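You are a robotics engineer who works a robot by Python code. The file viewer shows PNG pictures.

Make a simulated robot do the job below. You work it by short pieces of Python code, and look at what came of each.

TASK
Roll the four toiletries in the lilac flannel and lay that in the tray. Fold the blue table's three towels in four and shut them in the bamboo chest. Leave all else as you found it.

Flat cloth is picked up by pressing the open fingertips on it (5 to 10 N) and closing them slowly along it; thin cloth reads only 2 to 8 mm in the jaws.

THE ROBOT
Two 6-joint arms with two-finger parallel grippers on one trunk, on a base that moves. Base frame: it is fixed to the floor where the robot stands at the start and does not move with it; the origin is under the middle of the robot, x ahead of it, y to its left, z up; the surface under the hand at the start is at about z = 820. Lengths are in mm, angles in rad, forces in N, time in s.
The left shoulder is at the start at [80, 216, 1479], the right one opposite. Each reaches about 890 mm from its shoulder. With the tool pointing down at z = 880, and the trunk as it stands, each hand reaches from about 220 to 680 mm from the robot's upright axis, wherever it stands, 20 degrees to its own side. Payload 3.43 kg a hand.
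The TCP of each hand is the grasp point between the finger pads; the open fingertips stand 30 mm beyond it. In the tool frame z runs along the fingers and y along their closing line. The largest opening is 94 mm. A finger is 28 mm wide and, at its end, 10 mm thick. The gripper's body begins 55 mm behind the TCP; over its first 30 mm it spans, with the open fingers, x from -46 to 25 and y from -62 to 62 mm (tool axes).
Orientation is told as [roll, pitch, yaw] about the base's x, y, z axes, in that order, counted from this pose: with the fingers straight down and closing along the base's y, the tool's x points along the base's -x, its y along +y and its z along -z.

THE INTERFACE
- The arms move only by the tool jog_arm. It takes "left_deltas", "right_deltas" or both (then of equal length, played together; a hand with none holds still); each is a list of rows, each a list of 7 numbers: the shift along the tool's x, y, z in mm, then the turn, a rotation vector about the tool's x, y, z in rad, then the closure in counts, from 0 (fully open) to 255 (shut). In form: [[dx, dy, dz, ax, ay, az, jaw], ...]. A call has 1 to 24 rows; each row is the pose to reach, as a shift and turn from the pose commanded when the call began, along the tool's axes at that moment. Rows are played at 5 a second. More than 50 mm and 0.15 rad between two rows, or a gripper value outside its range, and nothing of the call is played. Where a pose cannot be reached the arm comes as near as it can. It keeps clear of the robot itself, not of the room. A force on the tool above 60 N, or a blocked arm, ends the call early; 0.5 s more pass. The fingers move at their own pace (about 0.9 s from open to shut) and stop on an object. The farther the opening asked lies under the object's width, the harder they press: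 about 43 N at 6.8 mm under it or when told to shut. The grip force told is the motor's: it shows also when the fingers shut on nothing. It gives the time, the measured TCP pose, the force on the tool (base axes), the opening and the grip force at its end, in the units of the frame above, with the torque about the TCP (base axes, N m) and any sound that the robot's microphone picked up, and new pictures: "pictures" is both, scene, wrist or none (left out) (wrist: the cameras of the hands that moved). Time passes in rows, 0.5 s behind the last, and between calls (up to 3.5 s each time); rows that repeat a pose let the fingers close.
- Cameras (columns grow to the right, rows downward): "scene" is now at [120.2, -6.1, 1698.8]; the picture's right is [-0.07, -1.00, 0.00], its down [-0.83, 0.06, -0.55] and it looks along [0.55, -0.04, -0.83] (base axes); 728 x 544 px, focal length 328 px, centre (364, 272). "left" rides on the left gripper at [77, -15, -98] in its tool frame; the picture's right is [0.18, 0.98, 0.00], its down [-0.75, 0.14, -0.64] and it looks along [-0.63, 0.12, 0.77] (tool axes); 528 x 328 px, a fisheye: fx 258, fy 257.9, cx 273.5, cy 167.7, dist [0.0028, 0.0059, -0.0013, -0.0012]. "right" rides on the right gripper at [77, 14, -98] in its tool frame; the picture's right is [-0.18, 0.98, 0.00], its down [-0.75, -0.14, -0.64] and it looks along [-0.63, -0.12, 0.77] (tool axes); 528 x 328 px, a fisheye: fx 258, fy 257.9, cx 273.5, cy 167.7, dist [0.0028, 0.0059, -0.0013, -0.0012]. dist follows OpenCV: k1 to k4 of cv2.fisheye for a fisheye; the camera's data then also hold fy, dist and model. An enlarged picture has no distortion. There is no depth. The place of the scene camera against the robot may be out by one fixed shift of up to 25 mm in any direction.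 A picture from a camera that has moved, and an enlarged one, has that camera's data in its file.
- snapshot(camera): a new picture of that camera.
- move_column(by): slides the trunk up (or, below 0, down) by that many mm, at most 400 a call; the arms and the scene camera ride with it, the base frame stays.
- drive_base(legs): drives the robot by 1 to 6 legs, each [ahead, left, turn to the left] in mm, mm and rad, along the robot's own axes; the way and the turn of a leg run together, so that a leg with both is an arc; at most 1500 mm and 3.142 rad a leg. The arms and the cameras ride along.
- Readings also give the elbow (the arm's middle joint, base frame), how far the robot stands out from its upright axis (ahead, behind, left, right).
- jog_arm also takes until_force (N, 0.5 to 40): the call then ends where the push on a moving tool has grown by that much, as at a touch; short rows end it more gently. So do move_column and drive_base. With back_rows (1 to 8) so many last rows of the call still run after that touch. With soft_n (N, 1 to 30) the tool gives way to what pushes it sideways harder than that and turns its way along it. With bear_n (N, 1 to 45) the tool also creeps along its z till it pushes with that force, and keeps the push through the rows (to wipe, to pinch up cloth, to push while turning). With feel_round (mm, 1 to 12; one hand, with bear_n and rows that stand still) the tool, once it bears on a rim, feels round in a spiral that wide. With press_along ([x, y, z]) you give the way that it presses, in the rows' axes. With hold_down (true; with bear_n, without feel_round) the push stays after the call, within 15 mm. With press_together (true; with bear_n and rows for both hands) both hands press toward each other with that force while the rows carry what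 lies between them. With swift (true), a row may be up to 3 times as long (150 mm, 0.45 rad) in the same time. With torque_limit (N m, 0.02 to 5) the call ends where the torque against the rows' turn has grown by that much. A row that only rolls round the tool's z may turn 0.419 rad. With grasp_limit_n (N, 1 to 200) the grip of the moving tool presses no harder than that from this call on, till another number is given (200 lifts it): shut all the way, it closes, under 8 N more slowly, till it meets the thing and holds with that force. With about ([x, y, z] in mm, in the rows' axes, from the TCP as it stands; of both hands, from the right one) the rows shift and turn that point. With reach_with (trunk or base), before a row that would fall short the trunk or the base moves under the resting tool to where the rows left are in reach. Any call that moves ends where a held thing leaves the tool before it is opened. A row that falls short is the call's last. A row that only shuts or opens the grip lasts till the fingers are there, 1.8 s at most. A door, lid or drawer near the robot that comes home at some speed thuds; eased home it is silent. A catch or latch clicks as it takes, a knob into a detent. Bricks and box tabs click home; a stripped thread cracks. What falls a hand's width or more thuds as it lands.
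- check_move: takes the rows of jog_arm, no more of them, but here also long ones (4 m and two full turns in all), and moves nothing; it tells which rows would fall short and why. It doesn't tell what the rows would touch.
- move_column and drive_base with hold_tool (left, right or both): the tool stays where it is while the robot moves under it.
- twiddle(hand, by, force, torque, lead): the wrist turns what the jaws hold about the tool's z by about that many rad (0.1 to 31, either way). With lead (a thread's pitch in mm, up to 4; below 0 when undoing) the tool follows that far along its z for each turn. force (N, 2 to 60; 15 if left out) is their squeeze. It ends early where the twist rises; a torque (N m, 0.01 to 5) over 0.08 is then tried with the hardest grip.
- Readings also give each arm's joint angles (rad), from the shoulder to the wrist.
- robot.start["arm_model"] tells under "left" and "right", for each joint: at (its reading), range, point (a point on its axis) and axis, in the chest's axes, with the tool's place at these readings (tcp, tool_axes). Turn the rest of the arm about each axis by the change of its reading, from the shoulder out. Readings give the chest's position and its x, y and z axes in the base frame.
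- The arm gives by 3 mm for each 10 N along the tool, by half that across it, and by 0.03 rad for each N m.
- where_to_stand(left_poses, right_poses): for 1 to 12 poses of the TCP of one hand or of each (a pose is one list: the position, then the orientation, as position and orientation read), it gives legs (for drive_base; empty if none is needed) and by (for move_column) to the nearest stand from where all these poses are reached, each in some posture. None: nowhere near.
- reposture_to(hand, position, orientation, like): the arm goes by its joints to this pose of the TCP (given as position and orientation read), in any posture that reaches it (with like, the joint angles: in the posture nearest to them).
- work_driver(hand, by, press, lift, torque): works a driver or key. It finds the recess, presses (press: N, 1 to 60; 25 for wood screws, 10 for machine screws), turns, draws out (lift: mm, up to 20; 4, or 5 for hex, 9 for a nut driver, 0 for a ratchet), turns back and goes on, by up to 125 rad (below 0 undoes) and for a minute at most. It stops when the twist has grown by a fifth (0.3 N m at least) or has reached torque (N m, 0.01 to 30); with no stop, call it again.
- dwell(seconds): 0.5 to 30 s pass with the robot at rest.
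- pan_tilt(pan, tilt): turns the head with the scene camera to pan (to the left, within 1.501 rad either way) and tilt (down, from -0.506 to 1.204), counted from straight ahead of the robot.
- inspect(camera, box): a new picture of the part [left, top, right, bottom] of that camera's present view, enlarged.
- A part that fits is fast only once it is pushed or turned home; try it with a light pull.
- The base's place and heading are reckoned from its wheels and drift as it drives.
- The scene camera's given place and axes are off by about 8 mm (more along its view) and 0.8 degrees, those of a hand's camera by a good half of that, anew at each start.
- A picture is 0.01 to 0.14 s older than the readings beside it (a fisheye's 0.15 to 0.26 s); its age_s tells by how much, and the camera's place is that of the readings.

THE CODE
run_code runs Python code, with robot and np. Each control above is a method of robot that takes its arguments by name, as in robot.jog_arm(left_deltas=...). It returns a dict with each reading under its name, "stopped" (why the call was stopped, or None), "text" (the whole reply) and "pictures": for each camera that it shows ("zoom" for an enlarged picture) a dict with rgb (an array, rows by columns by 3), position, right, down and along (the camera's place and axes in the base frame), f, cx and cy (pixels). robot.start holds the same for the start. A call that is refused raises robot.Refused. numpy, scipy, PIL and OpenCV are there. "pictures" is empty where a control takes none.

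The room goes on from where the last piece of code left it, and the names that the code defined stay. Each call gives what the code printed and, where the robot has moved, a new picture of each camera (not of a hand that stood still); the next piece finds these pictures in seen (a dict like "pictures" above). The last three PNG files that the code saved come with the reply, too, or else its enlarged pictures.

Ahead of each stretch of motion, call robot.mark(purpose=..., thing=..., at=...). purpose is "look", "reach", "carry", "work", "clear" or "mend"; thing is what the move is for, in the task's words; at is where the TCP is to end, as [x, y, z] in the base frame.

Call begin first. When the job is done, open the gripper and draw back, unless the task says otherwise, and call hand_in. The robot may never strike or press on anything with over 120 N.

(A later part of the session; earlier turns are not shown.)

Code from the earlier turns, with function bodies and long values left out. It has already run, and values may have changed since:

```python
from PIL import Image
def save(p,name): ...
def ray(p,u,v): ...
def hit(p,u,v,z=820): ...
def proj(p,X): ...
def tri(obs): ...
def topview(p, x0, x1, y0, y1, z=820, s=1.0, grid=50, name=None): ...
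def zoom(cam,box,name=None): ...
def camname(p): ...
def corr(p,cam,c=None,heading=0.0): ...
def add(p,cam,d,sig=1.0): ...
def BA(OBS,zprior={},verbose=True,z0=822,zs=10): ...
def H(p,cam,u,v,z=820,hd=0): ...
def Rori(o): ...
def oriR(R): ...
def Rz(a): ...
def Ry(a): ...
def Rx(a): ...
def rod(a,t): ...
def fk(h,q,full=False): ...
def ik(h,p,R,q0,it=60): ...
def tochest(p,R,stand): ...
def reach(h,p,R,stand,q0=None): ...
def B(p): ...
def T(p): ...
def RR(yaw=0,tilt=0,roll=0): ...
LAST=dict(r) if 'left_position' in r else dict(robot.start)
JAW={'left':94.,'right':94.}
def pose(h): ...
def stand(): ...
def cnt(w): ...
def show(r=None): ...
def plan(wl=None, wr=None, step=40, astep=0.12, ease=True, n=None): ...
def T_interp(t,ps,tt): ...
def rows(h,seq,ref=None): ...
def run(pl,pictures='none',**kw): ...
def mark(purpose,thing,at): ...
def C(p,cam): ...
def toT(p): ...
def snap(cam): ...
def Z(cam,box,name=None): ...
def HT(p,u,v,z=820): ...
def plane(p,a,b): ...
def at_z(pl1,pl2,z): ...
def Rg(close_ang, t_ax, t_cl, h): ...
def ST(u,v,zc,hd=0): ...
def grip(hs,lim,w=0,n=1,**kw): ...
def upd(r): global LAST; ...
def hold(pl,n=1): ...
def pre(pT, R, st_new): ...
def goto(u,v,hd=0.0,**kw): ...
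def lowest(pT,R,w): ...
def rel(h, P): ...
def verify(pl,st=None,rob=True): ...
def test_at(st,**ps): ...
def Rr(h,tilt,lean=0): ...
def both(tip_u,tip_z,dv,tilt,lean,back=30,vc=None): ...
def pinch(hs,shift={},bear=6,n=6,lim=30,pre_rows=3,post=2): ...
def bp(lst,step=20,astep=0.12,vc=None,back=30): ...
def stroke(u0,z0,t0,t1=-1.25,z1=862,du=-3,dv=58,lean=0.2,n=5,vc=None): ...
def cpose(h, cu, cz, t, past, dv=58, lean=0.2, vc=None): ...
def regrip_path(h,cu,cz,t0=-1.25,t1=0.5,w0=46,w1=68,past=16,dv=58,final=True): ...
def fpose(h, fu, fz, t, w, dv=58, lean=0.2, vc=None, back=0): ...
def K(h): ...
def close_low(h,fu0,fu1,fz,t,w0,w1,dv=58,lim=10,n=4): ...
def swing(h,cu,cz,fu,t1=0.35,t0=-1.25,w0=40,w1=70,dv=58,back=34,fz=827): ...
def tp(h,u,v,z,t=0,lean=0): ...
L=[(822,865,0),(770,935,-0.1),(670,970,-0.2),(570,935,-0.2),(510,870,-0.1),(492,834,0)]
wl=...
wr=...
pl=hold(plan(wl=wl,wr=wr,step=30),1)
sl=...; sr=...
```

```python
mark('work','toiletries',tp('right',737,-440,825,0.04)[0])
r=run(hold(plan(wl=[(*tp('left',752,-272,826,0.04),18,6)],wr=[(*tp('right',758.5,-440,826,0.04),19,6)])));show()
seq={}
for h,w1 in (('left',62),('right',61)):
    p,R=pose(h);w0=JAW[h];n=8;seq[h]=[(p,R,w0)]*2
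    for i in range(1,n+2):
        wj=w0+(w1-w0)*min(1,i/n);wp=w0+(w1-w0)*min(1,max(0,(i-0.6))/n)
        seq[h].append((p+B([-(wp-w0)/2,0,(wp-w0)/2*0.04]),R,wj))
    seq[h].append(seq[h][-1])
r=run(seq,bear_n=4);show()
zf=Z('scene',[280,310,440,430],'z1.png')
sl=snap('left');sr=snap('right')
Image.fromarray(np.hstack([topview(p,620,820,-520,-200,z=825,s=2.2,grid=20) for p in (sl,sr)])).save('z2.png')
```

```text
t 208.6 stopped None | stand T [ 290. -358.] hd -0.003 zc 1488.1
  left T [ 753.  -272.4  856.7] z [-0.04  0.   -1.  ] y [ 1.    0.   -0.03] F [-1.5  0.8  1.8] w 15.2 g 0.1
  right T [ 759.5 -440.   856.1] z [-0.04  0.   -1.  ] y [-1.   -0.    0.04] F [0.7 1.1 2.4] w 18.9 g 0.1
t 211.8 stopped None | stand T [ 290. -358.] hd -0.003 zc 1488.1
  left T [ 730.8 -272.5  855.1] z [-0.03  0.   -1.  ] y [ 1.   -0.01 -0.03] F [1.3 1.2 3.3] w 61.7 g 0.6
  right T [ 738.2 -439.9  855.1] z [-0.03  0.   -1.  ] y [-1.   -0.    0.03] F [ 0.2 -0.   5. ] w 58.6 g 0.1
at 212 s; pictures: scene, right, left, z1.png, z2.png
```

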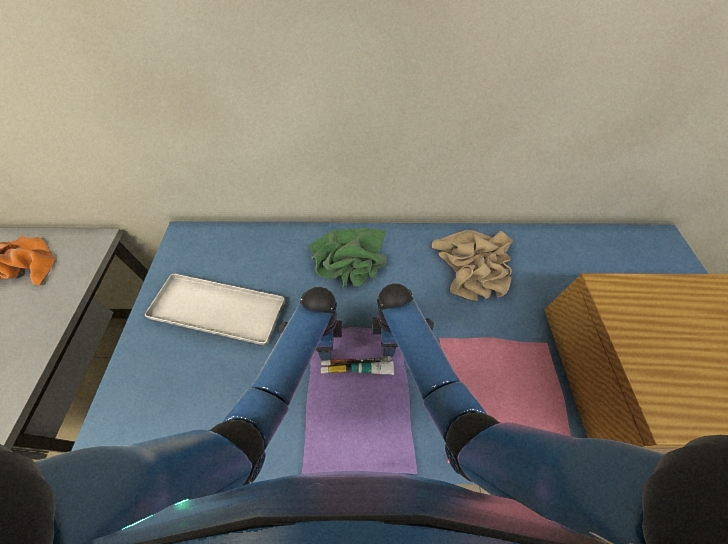

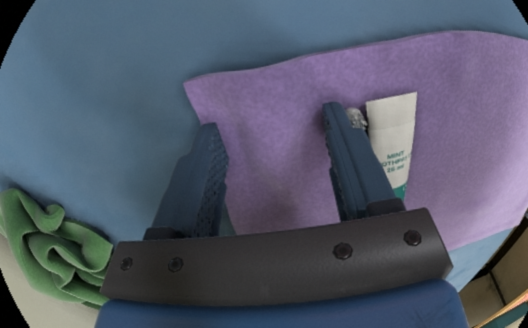

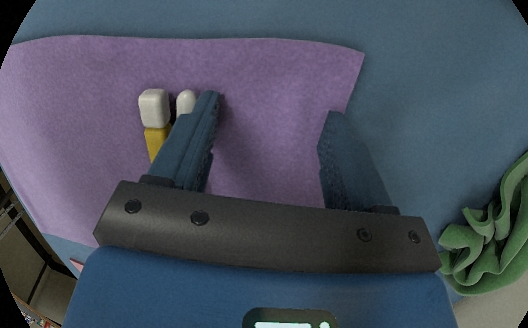

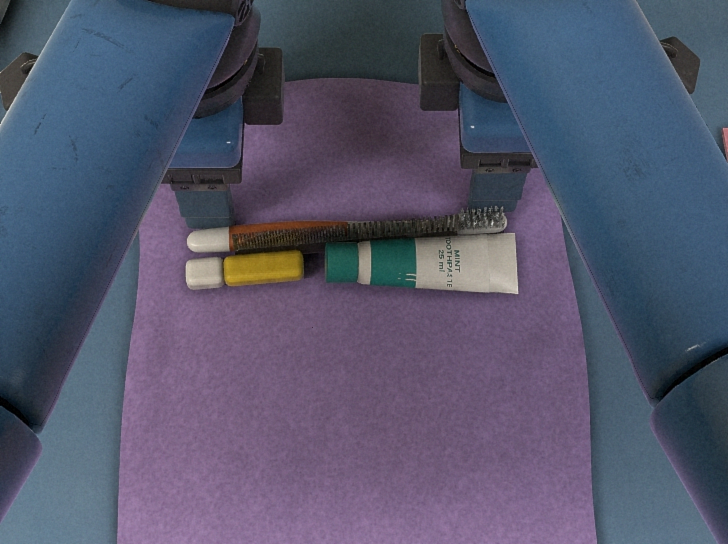

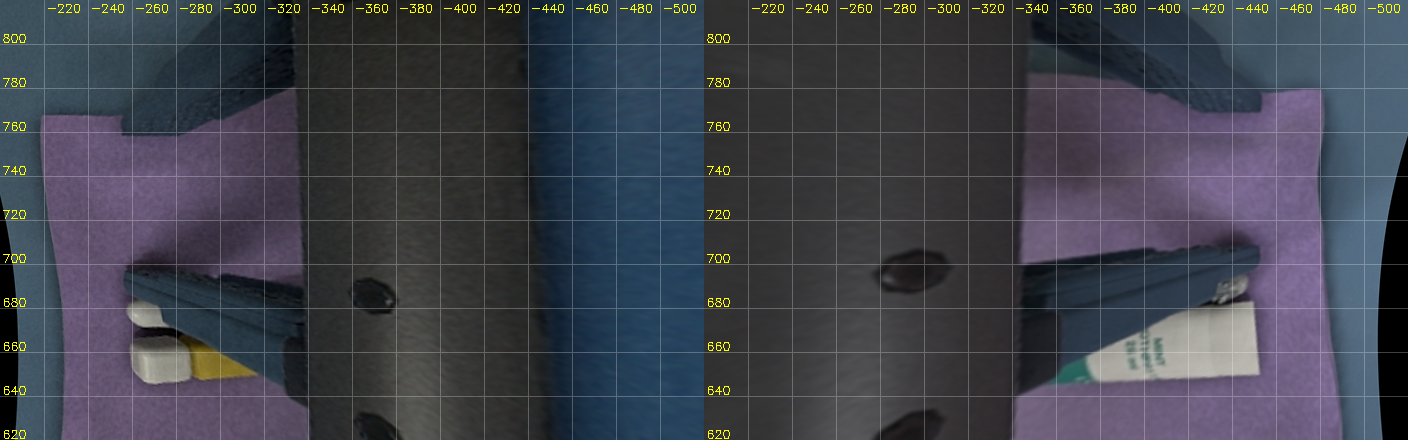

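```python
mark('work','lilac flannel',tp('right',666,-440,858,-0.45)[0])
r=run(hold(plan(wl=[(*tp('left',731,-272,829,0.02),60,5),(*tp('left',745.5,-271,829,0),28,6),(*tp('left',745.5,-271,826,0),28,5)],wr=[(*tp('right',738,-440,829,0.02),58,5),(*tp('right',755,-439,829,0),28,6),(*tp('right',755,-439,826,0),28,5)])));show()
r=pinch(['left','right'],{'left':[-11,0,0],'right':[-12,0,0]});show()
if min(LAST['left_width'],LAST['right_width'])>2.5:
    wl=[(*tp('left',728,-271,846,-0.05),None),(*tp('left',706,-271,866,-0.15),None),(*tp('left',682,-271,868,-0.3),None),(*tp('left',662,-271,860,-0.45),None)]
    wr=[(*tp('right',737,-439,846,-0.05),None),(*tp('right',714,-439,866,-0.15),None),(*tp('right',688,-439,868,-0.3),None),(*tp('right',666,-439,858,-0.45),None)]
    pl=hold(plan(wl=wl,wr=wr,step=11),1)
    if verify(pl): r=run(pl);show()
zf=Z('scene',[280,310,440,430],'z1.png')
```

```text
t 213.4 stopped None | stand T [ 290. -358.] hd -0.003 zc 1488.1
  left T [ 745.6 -270.9  854.9] z [-0.01  0.   -1.  ] y [ 1.  0. -0.] F [-1.   0.2  0.8] w 27.6 g 0.4
  right T [ 755.2 -438.9  855.6] z [-0.01 -0.01 -1.  ] y [-1.    0.01  0.01] F [0.4 0.9 2.8] w 26.4 g 0.1
t 216.1 stopped None | stand T [ 290. -358.] hd -0.003 zc 1488.1
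  left T [ 736. -271.  854.] z [ 0. -0. -1.] y [1. 0. 0.] F [3.  0.4 4.8] w 4.0 g 26.6
  right T [ 743.5 -438.2  854.1] z [-0. -0. -1.] y [-1.    0.01  0.  ] F [3.2 0.6 6.5] w 4.0 g 26.3
left 13 rows; margin 0.52 maxjump 0.07 bad [] q [-0.6  -0.33  0.    1.82 -0.28 -1.13 -0.9 ]
right 13 rows; margin 0.52 maxjump 0.07 bad [] q [-0.6  -0.32  0.    1.81 -0.28 -1.12 -0.9 ]
t 219.1 stopped None | stand T [ 290. -358.] hd -0.003 zc 1488.2
  left T [ 647.9 -271.2  884.7] z [ 0.43  0.   -0.9 ] y [ 0.9  -0.    0.43] F [1.7 1.8 0.8] w 3.7 g 26.8
  right T [ 653.2 -439.6  883.9] z [ 0.43  0.   -0.9 ] y [-0.9  -0.   -0.43] F [-0.3  0.6  0.2] w 4.0 g 25.3
at 219 s; pictures: scene, right, left, z1.png
```

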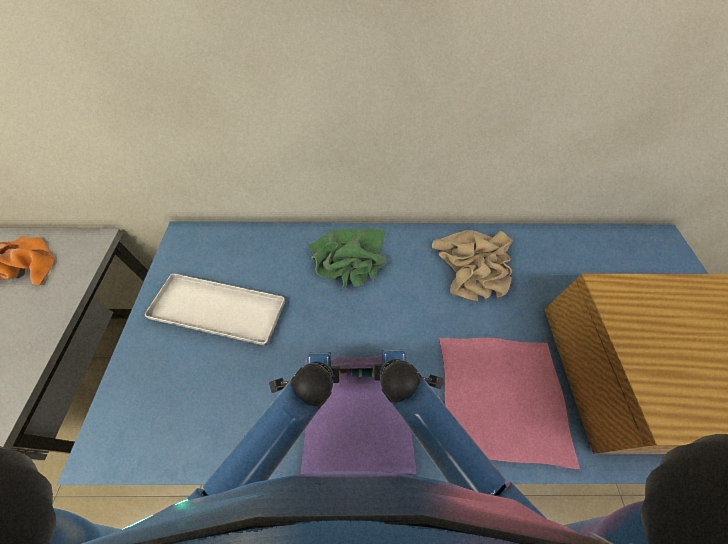

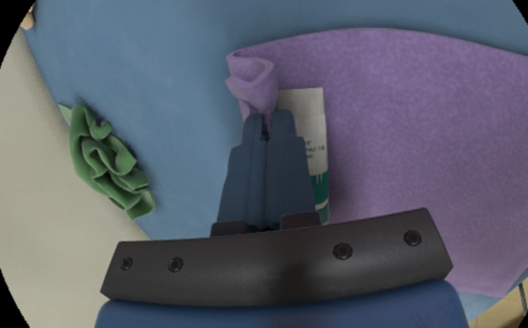

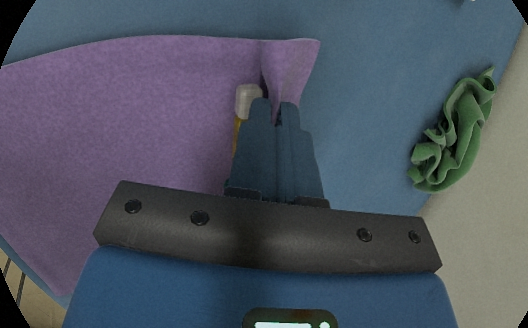

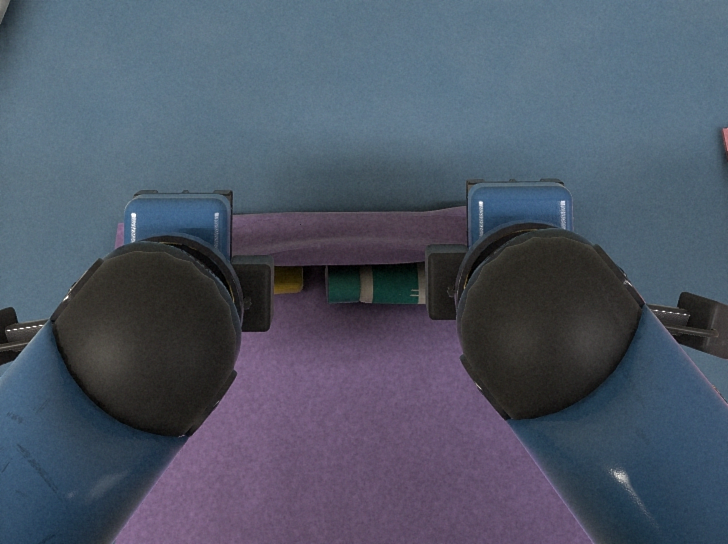

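```python
mark('work','lilac flannel',tp('right',615,-440,840,-0.45)[0])
wl=[(*tp('left',654,-271,851,-0.45),None,6),(None,None,15),(None,None,15),(*tp('left',636,-271,842,-0.45),15,8),(*tp('left',612,-271,838,-0.45),15,9),(*tp('left',585,-272,868,-0.35),20,15),(*tp('left',470,-275,862,0),28,30)]
wr=[(*tp('right',658,-439,847,-0.45),None,6),(None,None,15),(None,None,15),(*tp('right',640,-439,839,-0.45),15,8),(*tp('right',614,-439,837,-0.45),15,9),(*tp('right',587,-440,868,-0.35),20,15),(*tp('right',468,-443,862,0),28,30)]
pl=hold(plan(wl=wl,wr=wr,step=20),1)
if verify(pl):
    r=run(pl);show()
    zf=Z('scene',[280,320,440,440],'z1.png')
    sl=snap('left');sr=snap('right')
    Image.fromarray(np.hstack([topview(p,400,720,-520,-200,z=823,s=2.0,grid=20) for p in (sl,sr)])).save('z2.png')
    topview(zf,600,730,-520,-200,z=838,s=3,grid=20,name='z3.png')
```

```text
left 18 rows; margin 0.5 maxjump 0.08 bad [] q [-0.93 -0.52  0.    2.02  0.   -1.5  -0.63]
right 18 rows; margin 0.51 maxjump 0.08 bad [] q [-0.92 -0.53  0.    2.03  0.   -1.5  -0.65]
t 223.2 stopped None | stand T [ 290. -358.] hd -0.003 zc 1488.1
  left T [ 469.6 -275.1  891.5] z [ 0.    0.01 -1.  ] y [1. 0. 0.] F [ 0.8  2.  -1.3] w 26.7 g 0.0
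  right T [ 467.5 -443.7  890.9] z [ 0.01 -0.   -1.  ] y [-1.   -0.   -0.01] F [-0.1  0.3  2.2] w 27.0 g 0.0
at 223 s; pictures: scene, right, left, z1.png, z2.png, z3.png
```

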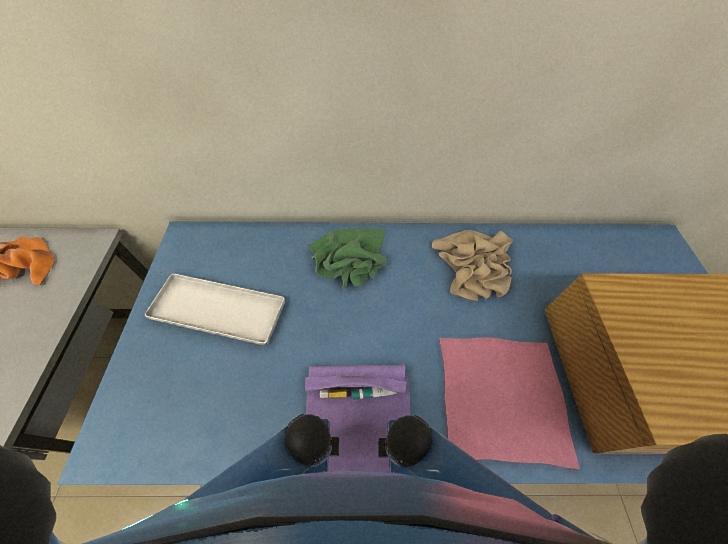

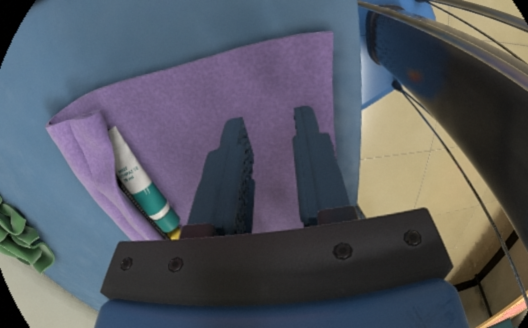

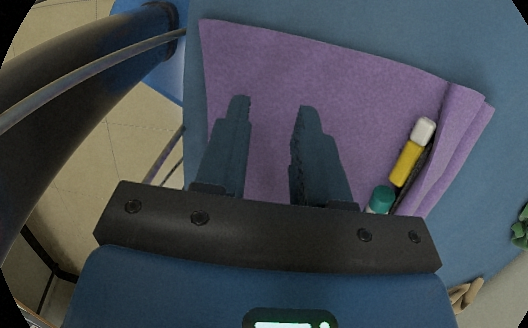

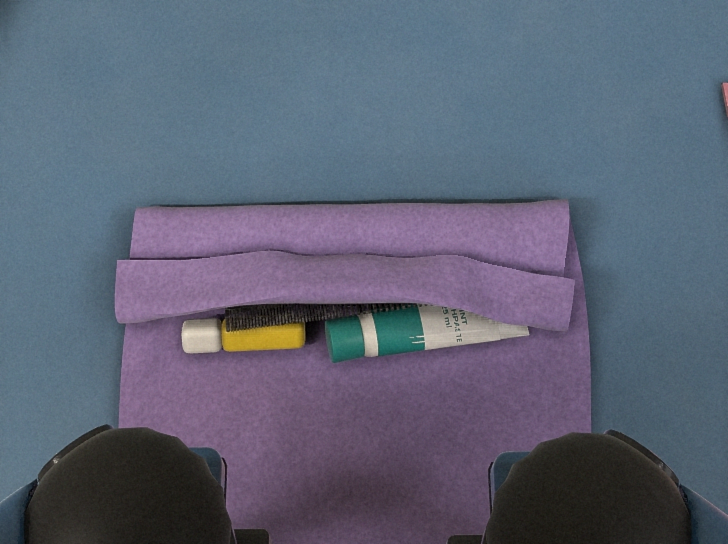

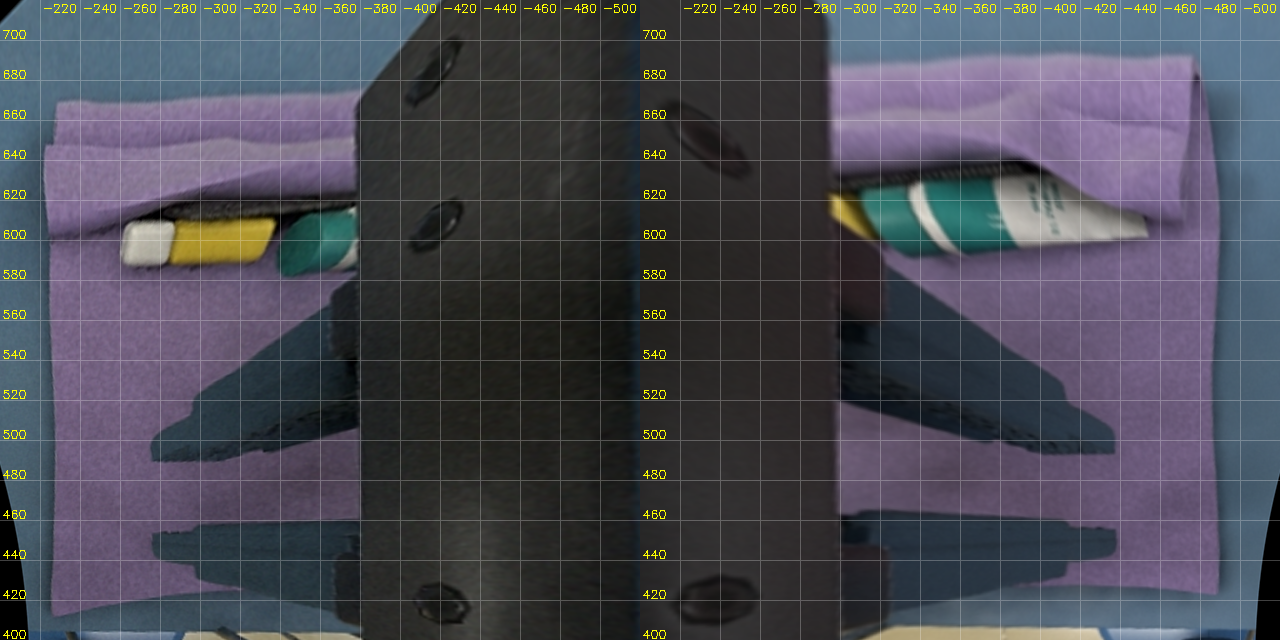

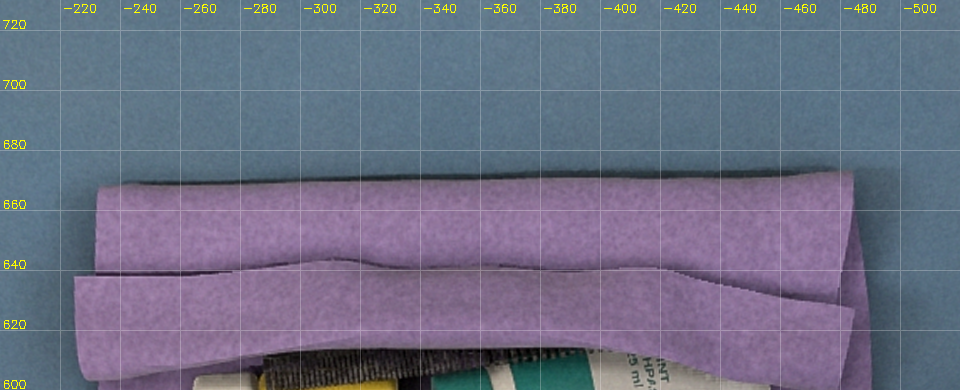

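```python
zl=Z('left',[360,60,510,220],'z1.png');zr=Z('right',[35,95,185,245],'z2.png')
```

```text
at 223 s; pictures: z1.png, z2.png
```

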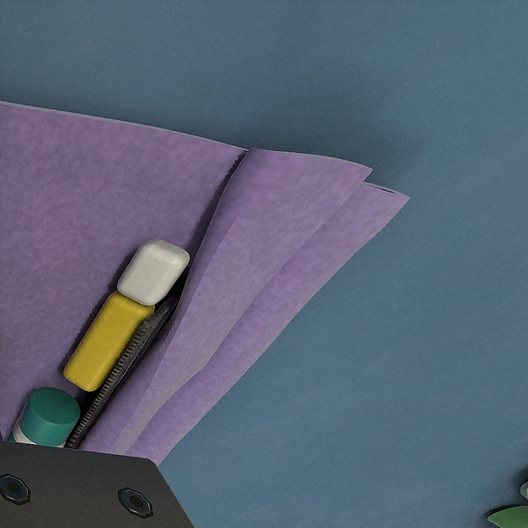

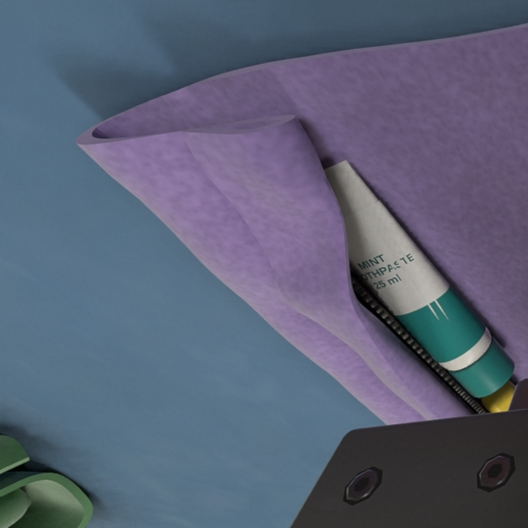

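```python
for nm,o in (('hemL edge',[(zf,117,260),(zl,373,170)]),('creaseL',[(zf,136,208),(zl,409,197)]),('hemL fold',[(zf,117,323),(zl,253,149)]),('bumpL',[(zf,275,251),(zl,207,366)]),
  ('hemR edge',[(zf,574,279),(zr,185,133)]),('creaseR',[(zf,569,200),(zr,78,143)]),('hemR fold',[(zf,569,331),(zr,295,116)]),('bumpR',[(zf,460,255),(zr,285,298)]),('comb L top',[(zf,228,329),(zl,152,322)]),('tail',[(zf,529,333),(zr,347,160)])):
    X,e=tri(o);print(nm,np.round(X,1),e)
```

```text
hemL edge [ 640.3 -222.7  829.7] [array([-1.2, -0.5]), array([-3. ,  1.7])]
creaseL [ 673.3 -229.6  819.6] [array([-0.8, -0.3]), array([-2. ,  1.1])]
hemL fold [ 607.5 -225.2  818.6] [array([0.4, 0.3]), array([ 0.9, -0.6])]
bumpL [ 647.8 -312.   826. ] [array([-3. , -2.7]), array([-6.2,  1.7])]
hemR edge [ 624.1 -481.4  846.4] [array([-3.5,  1.9]), array([-9.3, -4.8])]
creaseR [ 671.5 -482.5  838. ] [array([-4.1,  1.8]), array([-10.9,  -5.4])]
hemR fold [ 597.8 -477.6  836.1] [array([-4.1,  2.9]), array([-10.3,  -5.3])]
bumpR [ 635.8 -418.1  851.9] [array([-2.3,  2. ]), array([-5.4, -1.5])]
comb L top [ 601.4 -288.9  835. ] [array([-1.4, -1.4]), array([-3.3,  1. ])]
tail [ 598.7 -456.7  827.9] [array([-3. ,  2.7]), array([-7.2, -3.1])]
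at 223 s; pictures: none, as the robot has not moved
```

```python
mark('mend','lilac flannel',tp('right',580,-455,843)[0])
wl=[(*tp('left',560,-265,882),10),(*tp('left',650,-254,878),0),(*tp('left',660,-252,856),0,12)]
wr=[(*tp('right',560,-450,884),10),(*tp('right',648,-457,882),0),(*tp('right',657,-458,860),0,12)]
pl=hold(plan(wl=wl,wr=wr,step=30),1)
if verify(pl):
    r=run(pl);show()
    zl2=Z('left',[160,0,340,180],'z1.png');zr2=Z('right',[190,0,370,180],'z2.png')
```

```text
left 11 rows; margin 0.35 maxjump 0.12 bad [] q [-0.36 -0.12  0.    1.71  0.   -1.58 -1.2 ]
right 11 rows; margin 0.34 maxjump 0.12 bad [] q [-0.38 -0.13  0.    1.72  0.   -1.6  -1.19]
t 225.9 stopped None | stand T [ 290. -358.] hd -0.003 zc 1488.1
  left T [ 659.9 -252.5  886. ] z [-0.   -0.01 -1.  ] y [ 1. -0.  0.] F [-1.7  0.3  0.2] w 0.0 g 21.0
  right T [ 656.6 -458.8  889.8] z [-0. -0. -1.] y [-1.   -0.01  0.  ] F [ 0.3 -0.4  0.6] w 0.0 g 8.6
at 226 s; pictures: scene, right, left, z1.png, z2.png
```

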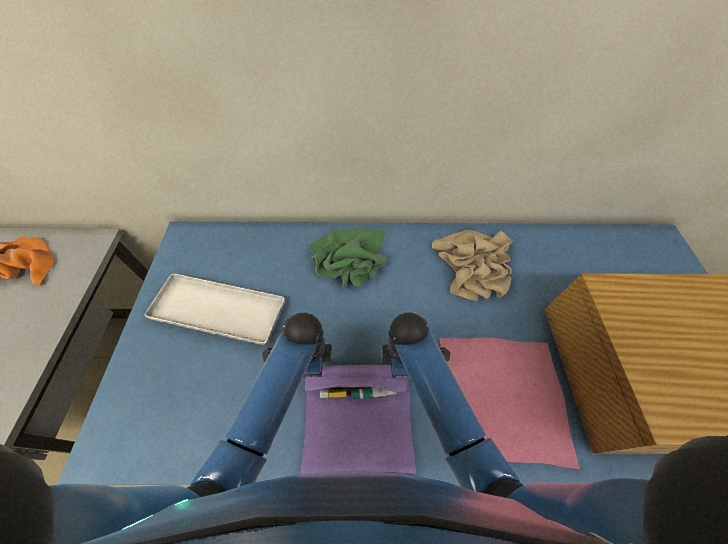

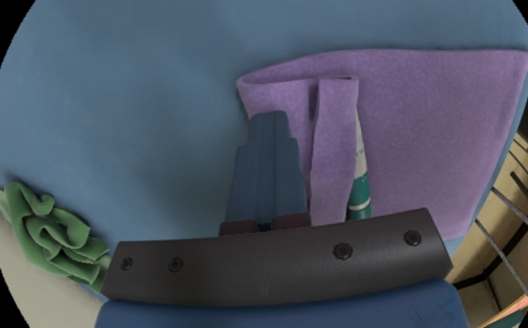

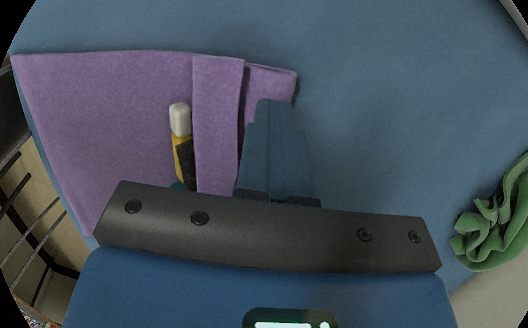

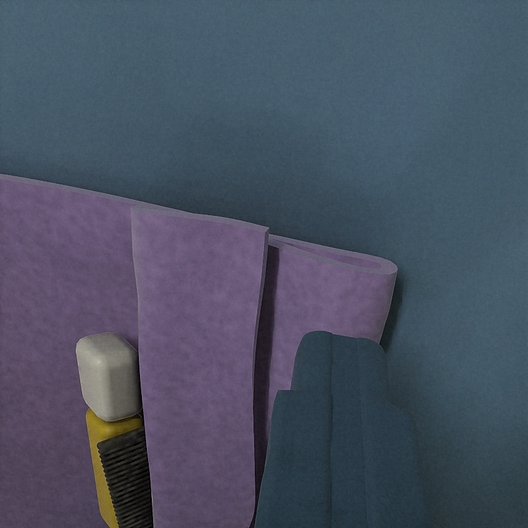

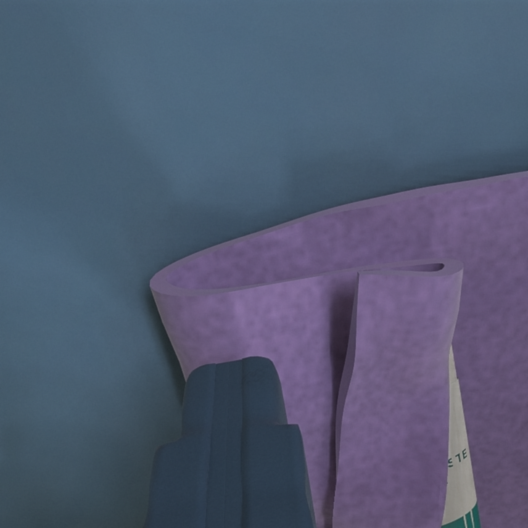

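```python
for nm,o in (('hemL edge',[(zl2,269,228),(zl,373,170)]),('creaseL',[(zl2,397,268),(zl,409,197)]),('hemL fold',[(zl2,132,207),(zl,253,149)]),('cap',[(zl2,103,340),(zl,160,245)]),
  ('hemR edge',[(zr2,359,272),(zr,185,133)]),('creaseR',[(zr2,150,284),(zr,78,143)]),('hemR fold',[(zr2,462,265),(zr,295,116)])):
    X,e=tri(o);print(nm,np.round(X,1),e)
```

```text
hemL edge [ 637.8 -222.5  832.6] [array([-0. , -3.7]), array([-1.2,  2.7])]
creaseL [ 671.9 -229.7  821.4] [array([ 0.3, -3.6]), array([-1.2,  2.7])]
hemL fold [ 603.3 -226.   823.7] [array([-0.6, -6. ]), array([-1.6,  4.4])]
cap [ 594.3 -263.1  824.7] [array([-0.4, -5.5]), array([-0.8,  4.2])]
hemR edge [ 626.  -479.3  843.3] [array([0.1, 2.8]), array([-0.8, -2.1])]
creaseR [ 677.2 -480.5  832.2] [array([1.1, 7. ]), array([-2.6, -5.2])]
hemR fold [ 599.4 -473.7  832.6] [array([ 0.1, -2.9]), array([0.8, 2.1])]
at 226 s; pictures: none, as the robot has not moved
```

```python
wl=[(*tp('left',656,-244,834),None,9),(*tp('left',620,-244,833),None,9),(*tp('left',580,-244,834),None,9),(*tp('left',560,-248,862),None,15)]
wr=[(*tp('right',648,-467,836),None,9),(*tp('right',614,-467,835),None,9),(*tp('right',574,-467,835),None,9),(*tp('right',556,-463,862),None,15)]
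pl=hold(plan(wl=wl,wr=wr,step=30),1)
if verify(pl):
    r=run(pl);show()
    zf=Z('scene',[280,320,440,440],'z1.png')
    topview(zf,540,730,-520,-200,z=838,s=3,grid=20,name='z3.png')
```

```text
left 16 rows; margin 0.44 maxjump 0.06 bad [] q [-0.51 -0.38  0.    1.94  0.   -1.56 -1.06]
right 16 rows; margin 0.43 maxjump 0.06 bad [] q [-0.53 -0.38  0.    1.94  0.   -1.56 -1.04]
t 229.3 stopped None | stand T [ 290. -358.] hd -0.003 zc 1488.0
  left T [ 560.  -248.7  892.1] z [ 0.  0. -1.] y [1. 0. 0.] F [ 1.8  1.7 -2. ] w 0.0 g 20.4
  right T [ 556.9 -462.4  891.2] z [-0. -0. -1.] y [-1.  0.  0.] F [-0.3  1.8 -0.3] w 0.0 g 8.2
at 229 s; pictures: scene, right, left, z1.png, z3.png
```

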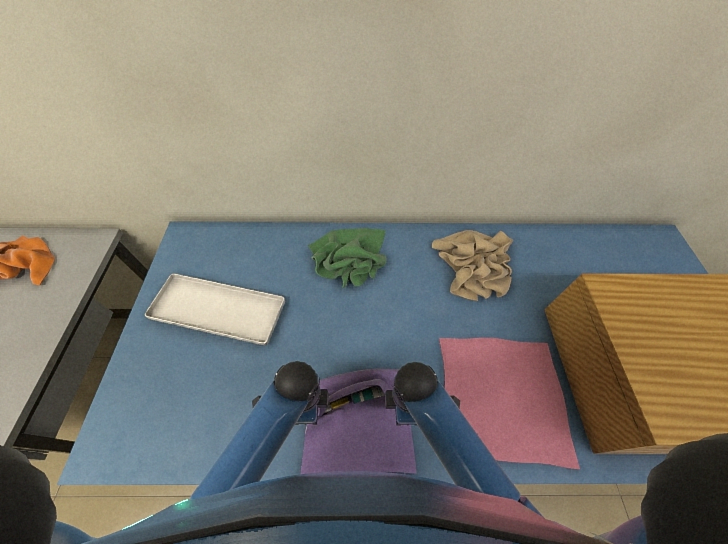

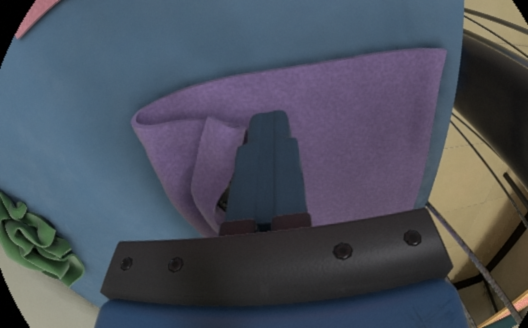

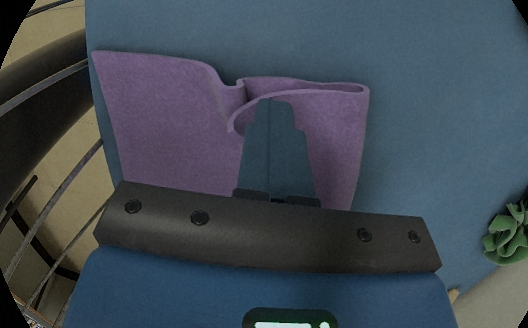

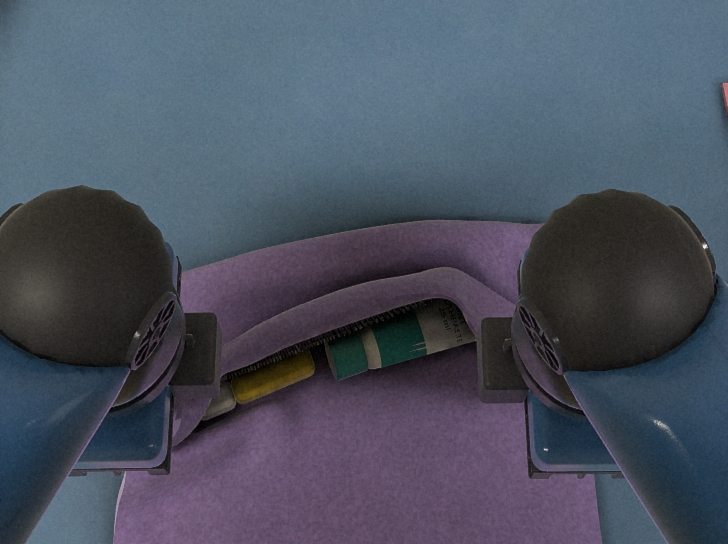

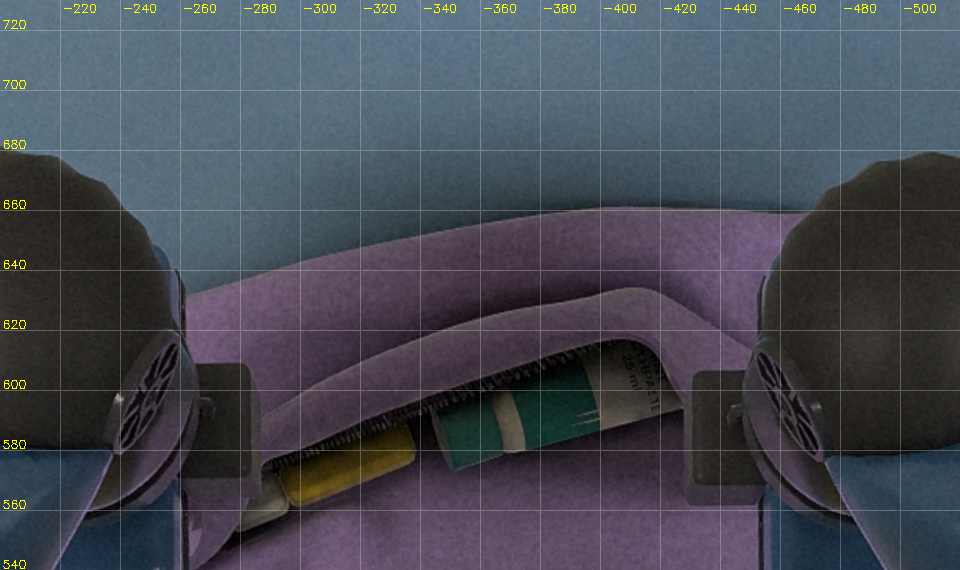

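```python
wl=[(*tp('left',480,-272,865),20)];wr=[(*tp('right',480,-442,865),20)]
pl=hold(plan(wl=wl,wr=wr,step=25),1)
if verify(pl):
    r=run(pl);show()
    zf=Z('scene',[280,340,440,460],'z1.png')
    sl=snap('left');sr=snap('right')
    Image.fromarray(np.hstack([topview(p,400,720,-520,-200,z=826,s=2.0,grid=20) for p in (sl,sr)])).save('z2.png')
    topview(zf,480,700,-520,-200,z=835,s=3,grid=20,name='z3.png')
```

```text
left 6 rows; margin 0.45 maxjump 0.1 bad [] q [-0.87 -0.51  0.    2.03  0.   -1.52 -0.69]
right 6 rows; margin 0.45 maxjump 0.1 bad [] q [-0.87 -0.51  0.    2.03  0.   -1.52 -0.7 ]
t 231.1 stopped None | stand T [ 290. -358.] hd -0.003 zc 1488.1
  left T [ 480.  -270.6  895.1] z [ 0. -0. -1.] y [ 1. -0.  0.] F [ 1.6  1.2 -0.8] w 21.1 g 0.0
  right T [ 478.9 -442.2  895. ] z [ 0.  0. -1.] y [-1.    0.01 -0.  ] F [0.9 0.3 2.4] w 20.8 g 0.0
at 231 s; pictures: scene, right, left, z1.png, z2.png, z3.png
```

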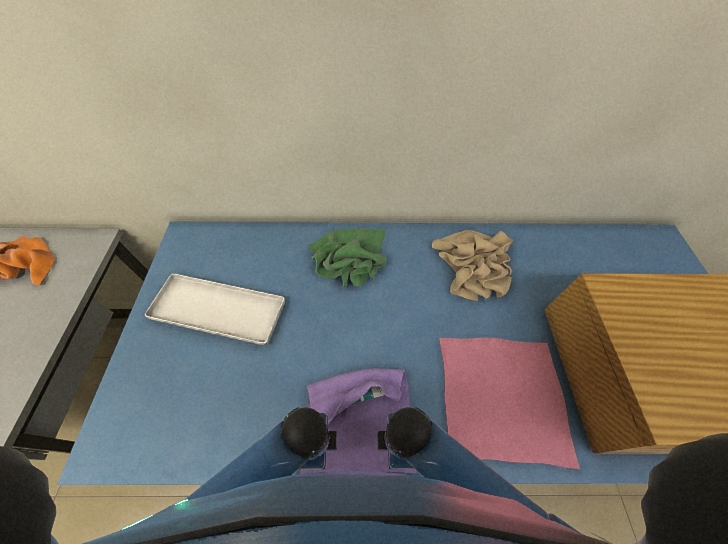

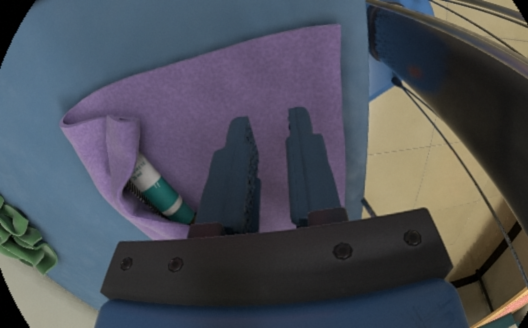

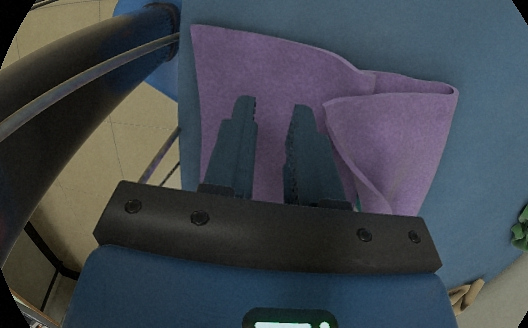

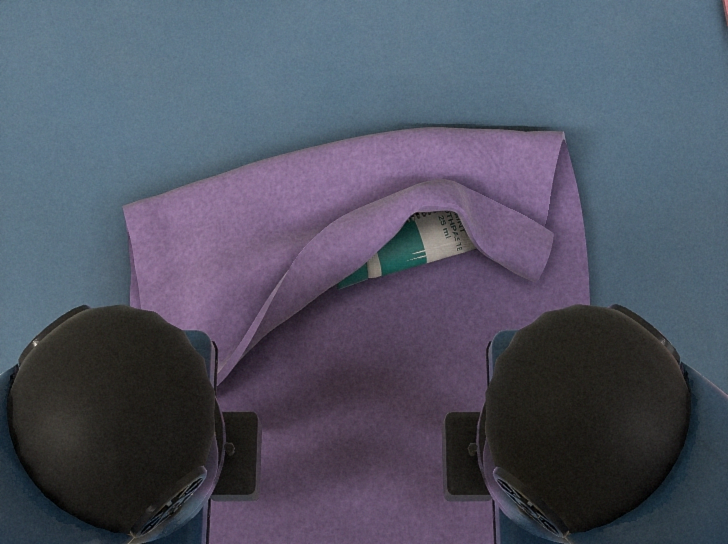

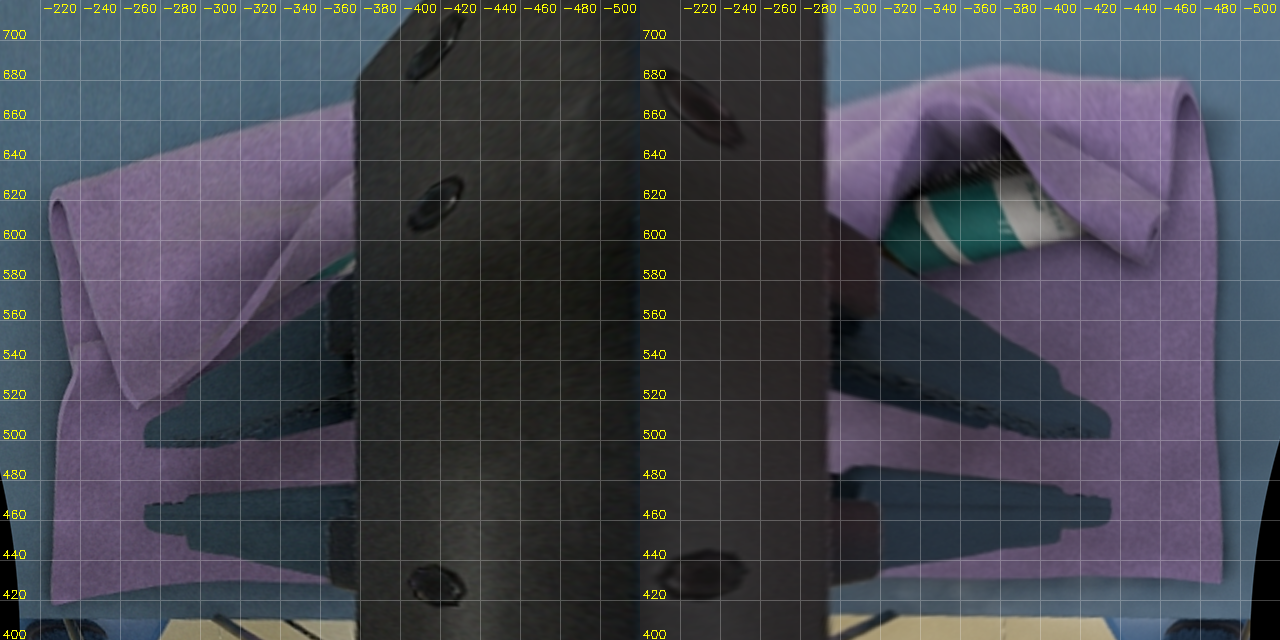

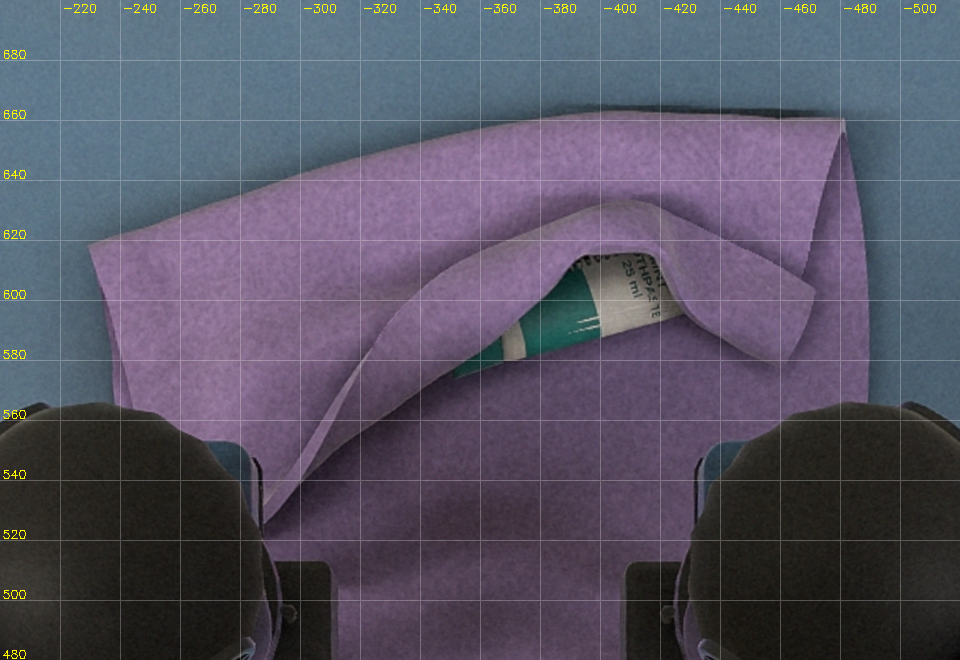

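```python
mark('mend','lilac flannel',tp('right',660,-442,1000,-0.3)[0])
pl=hold(plan(wl=[(*tp('left',453,-272,845),28,15),(*tp('left',452,-272,826),28,9)],wr=[(*tp('right',455,-442,845),28,15),(*tp('right',454,-442,826),28,9)]))
if verify(pl):
    r=run(pl);show()
    r=pinch(['left','right'],{'left':[12,0,0],'right':[12,0,0]});show()
    if min(LAST['left_width'],LAST['right_width'])>2.5:
        L=[(482,865,-0.03),(530,895,-0.1),(575,915,-0.15),(620,955,-0.22),(650,980,-0.28)]
        wl=[(*tp('left',u,-272,z,t),None) for u,z,t in L];wr=[(*tp('right',u+1,-442,z,t),None) for u,z,t in L]
        pl=hold(plan(wl=wl,wr=wr,step=14),1)
        if verify(pl): r=run(pl);show()
    zf=Z('scene',[300,320,415,406],'z1.png');zr=Z('right',[170,0,350,170],'z2.png');zl=Z('left',[190,0,370,170],'z3.png')
```

```text
left 7 rows; margin 0.51 maxjump 0.07 bad [] q [-1.01 -0.53  0.    1.91  0.   -1.38 -0.55]
right 7 rows; margin 0.52 maxjump 0.06 bad [] q [-0.99 -0.53  0.    1.91  0.   -1.38 -0.58]
t 232.9 stopped None | stand T [ 290. -358.] hd -0.003 zc 1488.1
  left T [ 452.1 -273.   855.9] z [-0.01  0.   -1.  ] y [ 1.  0. -0.] F [-2.1  0.8  0.6] w 27.9 g 0.0
  right T [ 454.2 -442.   856.1] z [ 0.    0.01 -1.  ] y [-1. -0. -0.] F [-0.2  1.9  2.5] w 27.9 g 0.1
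t 235.2 stopped None | stand T [ 290. -358.] hd -0.003 zc 1488.1
  left T [ 463.6 -273.9  854.2] z [-0. -0. -1.] y [ 1.  0. -0.] F [-3.5 -0.8  4.9] w 4.7 g 34.0
  right T [ 465.7 -440.9  854.1] z [ 0. -0. -1.] y [-1. -0. -0.] F [-1.7  2.2  6.1] w 3.7 g 27.0
left 20 rows; margin 0.32 maxjump 0.05 bad [] q [-0.54 -0.26  0.    2.19 -0.15 -1.69 -1.06]
right 20 rows; margin 0.32 maxjump 0.05 bad [] q [-0.54 -0.26  0.    2.19 -0.14 -1.69 -1.07]
t 239.6 stopped None | stand T [ 290. -358.] hd -0.003 zc 1488.1
  left T [ 641.8 -272.1 1005.9] z [ 0.28  0.01 -0.96] y [ 0.96 -0.    0.28] F [-3.9 -0.9 -1.4] w 4.7 g 25.8
  right T [ 642.8 -442.  1007.4] z [ 0.28  0.   -0.96] y [-0.96 -0.   -0.28] F [-0.2  4.  -0.3] w 3.7 g 27.1
at 240 s; pictures: scene, right, left, z1.png, z2.png, z3.png
```

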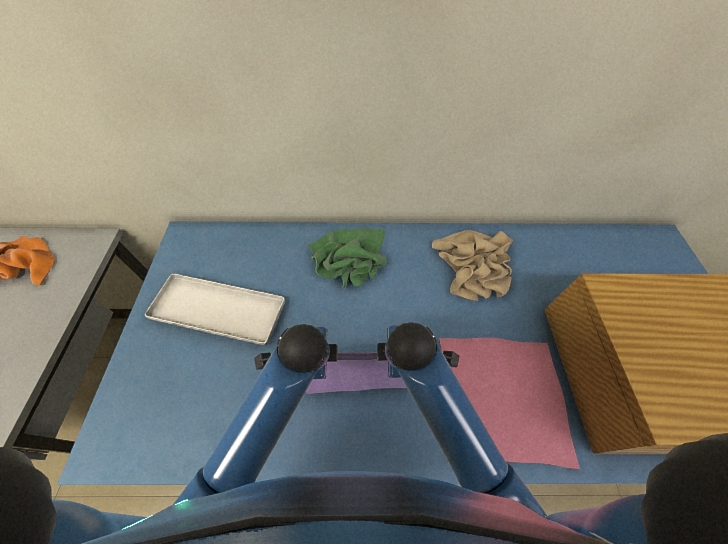

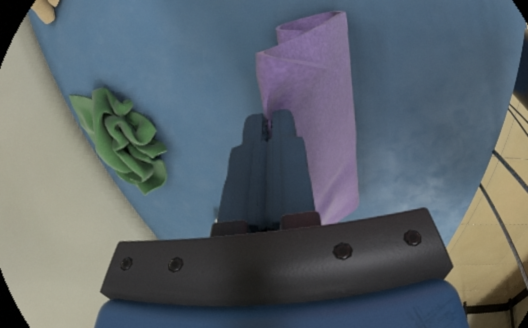

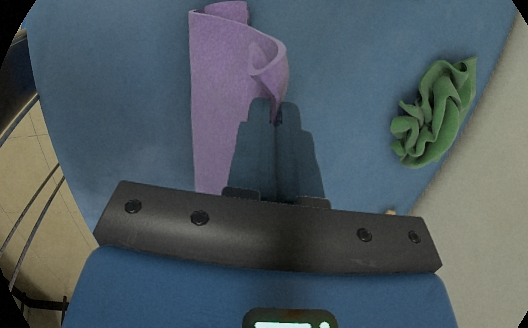

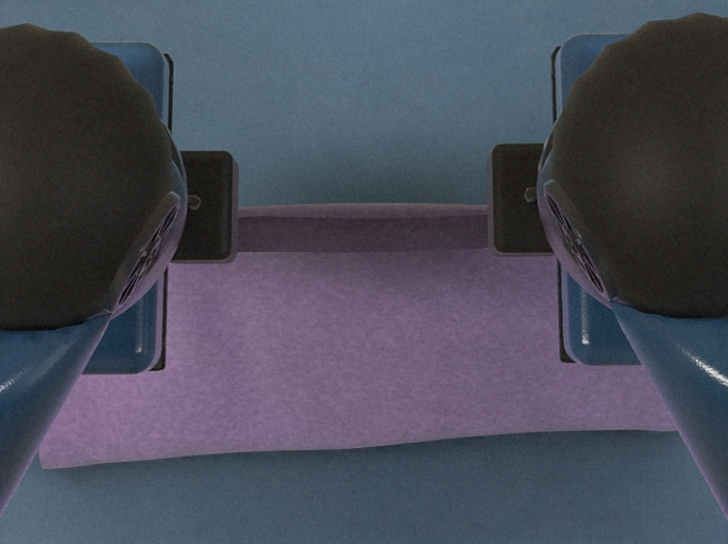

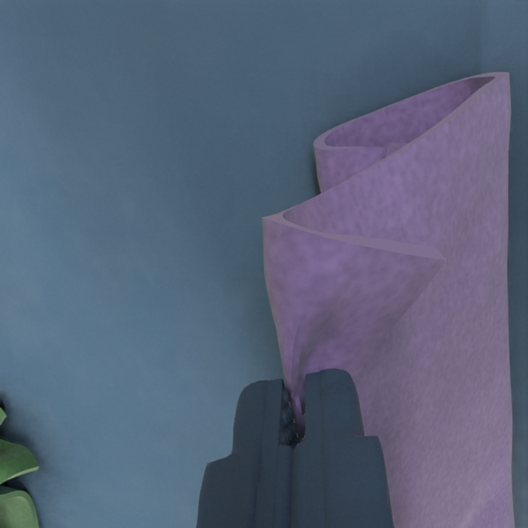

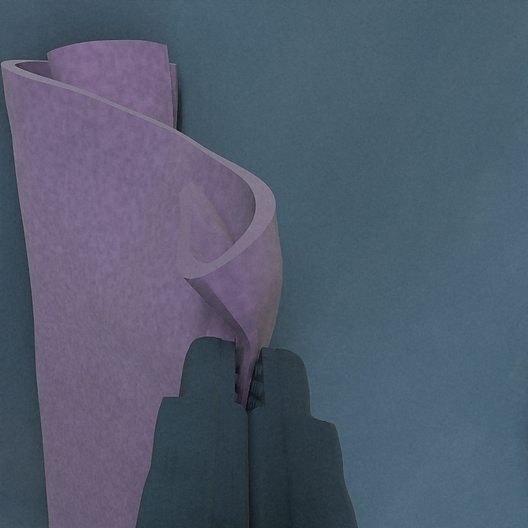

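```python
L=[(672,1002,-0.3),(688,1020,-0.33),(640,1002,-0.35),(560,955,-0.35),(520,915,-0.3)]
wl=[(*tp('left',u,-272,z,t),None,14 if i<2 else 28) for i,(u,z,t) in enumerate(L)];wr=[(*tp('right',u+1,-442,z,t),None,14 if i<2 else 28) for i,(u,z,t) in enumerate(L)]
pl=hold(plan(wl=wl,wr=wr,step=14),1)
if verify(pl):
    r=run(pl);show()
    zf=Z('scene',[290,310,430,415],'z1.png');zr=Z('right',[90,20,270,200],'z2.png');zl=Z('left',[270,0,450,180],'z3.png')
```

```text
left 14 rows; margin 0.24 maxjump 0.1 bad [] q [-1.02 -0.57  0.    2.18 -0.26 -1.46 -0.54]
right 14 rows; margin 0.24 maxjump 0.1 bad [] q [-1.01 -0.57  0.    2.18 -0.25 -1.45 -0.56]
t 242.8 stopped None | stand T [ 290. -358.] hd -0.003 zc 1488.1
  left T [ 510.2 -271.7  944. ] z [ 0.29 -0.01 -0.96] y [0.96 0.   0.29] F [-0.5 -1.5 -0.9] w 4.7 g 26.0
  right T [ 512.3 -442.1  943.8] z [ 0.3  -0.   -0.95] y [-0.95 -0.   -0.3 ] F [1.6 2.3 0.3] w 3.7 g 26.5
at 243 s; pictures: scene, right, left, z1.png, z2.png, z3.png
```

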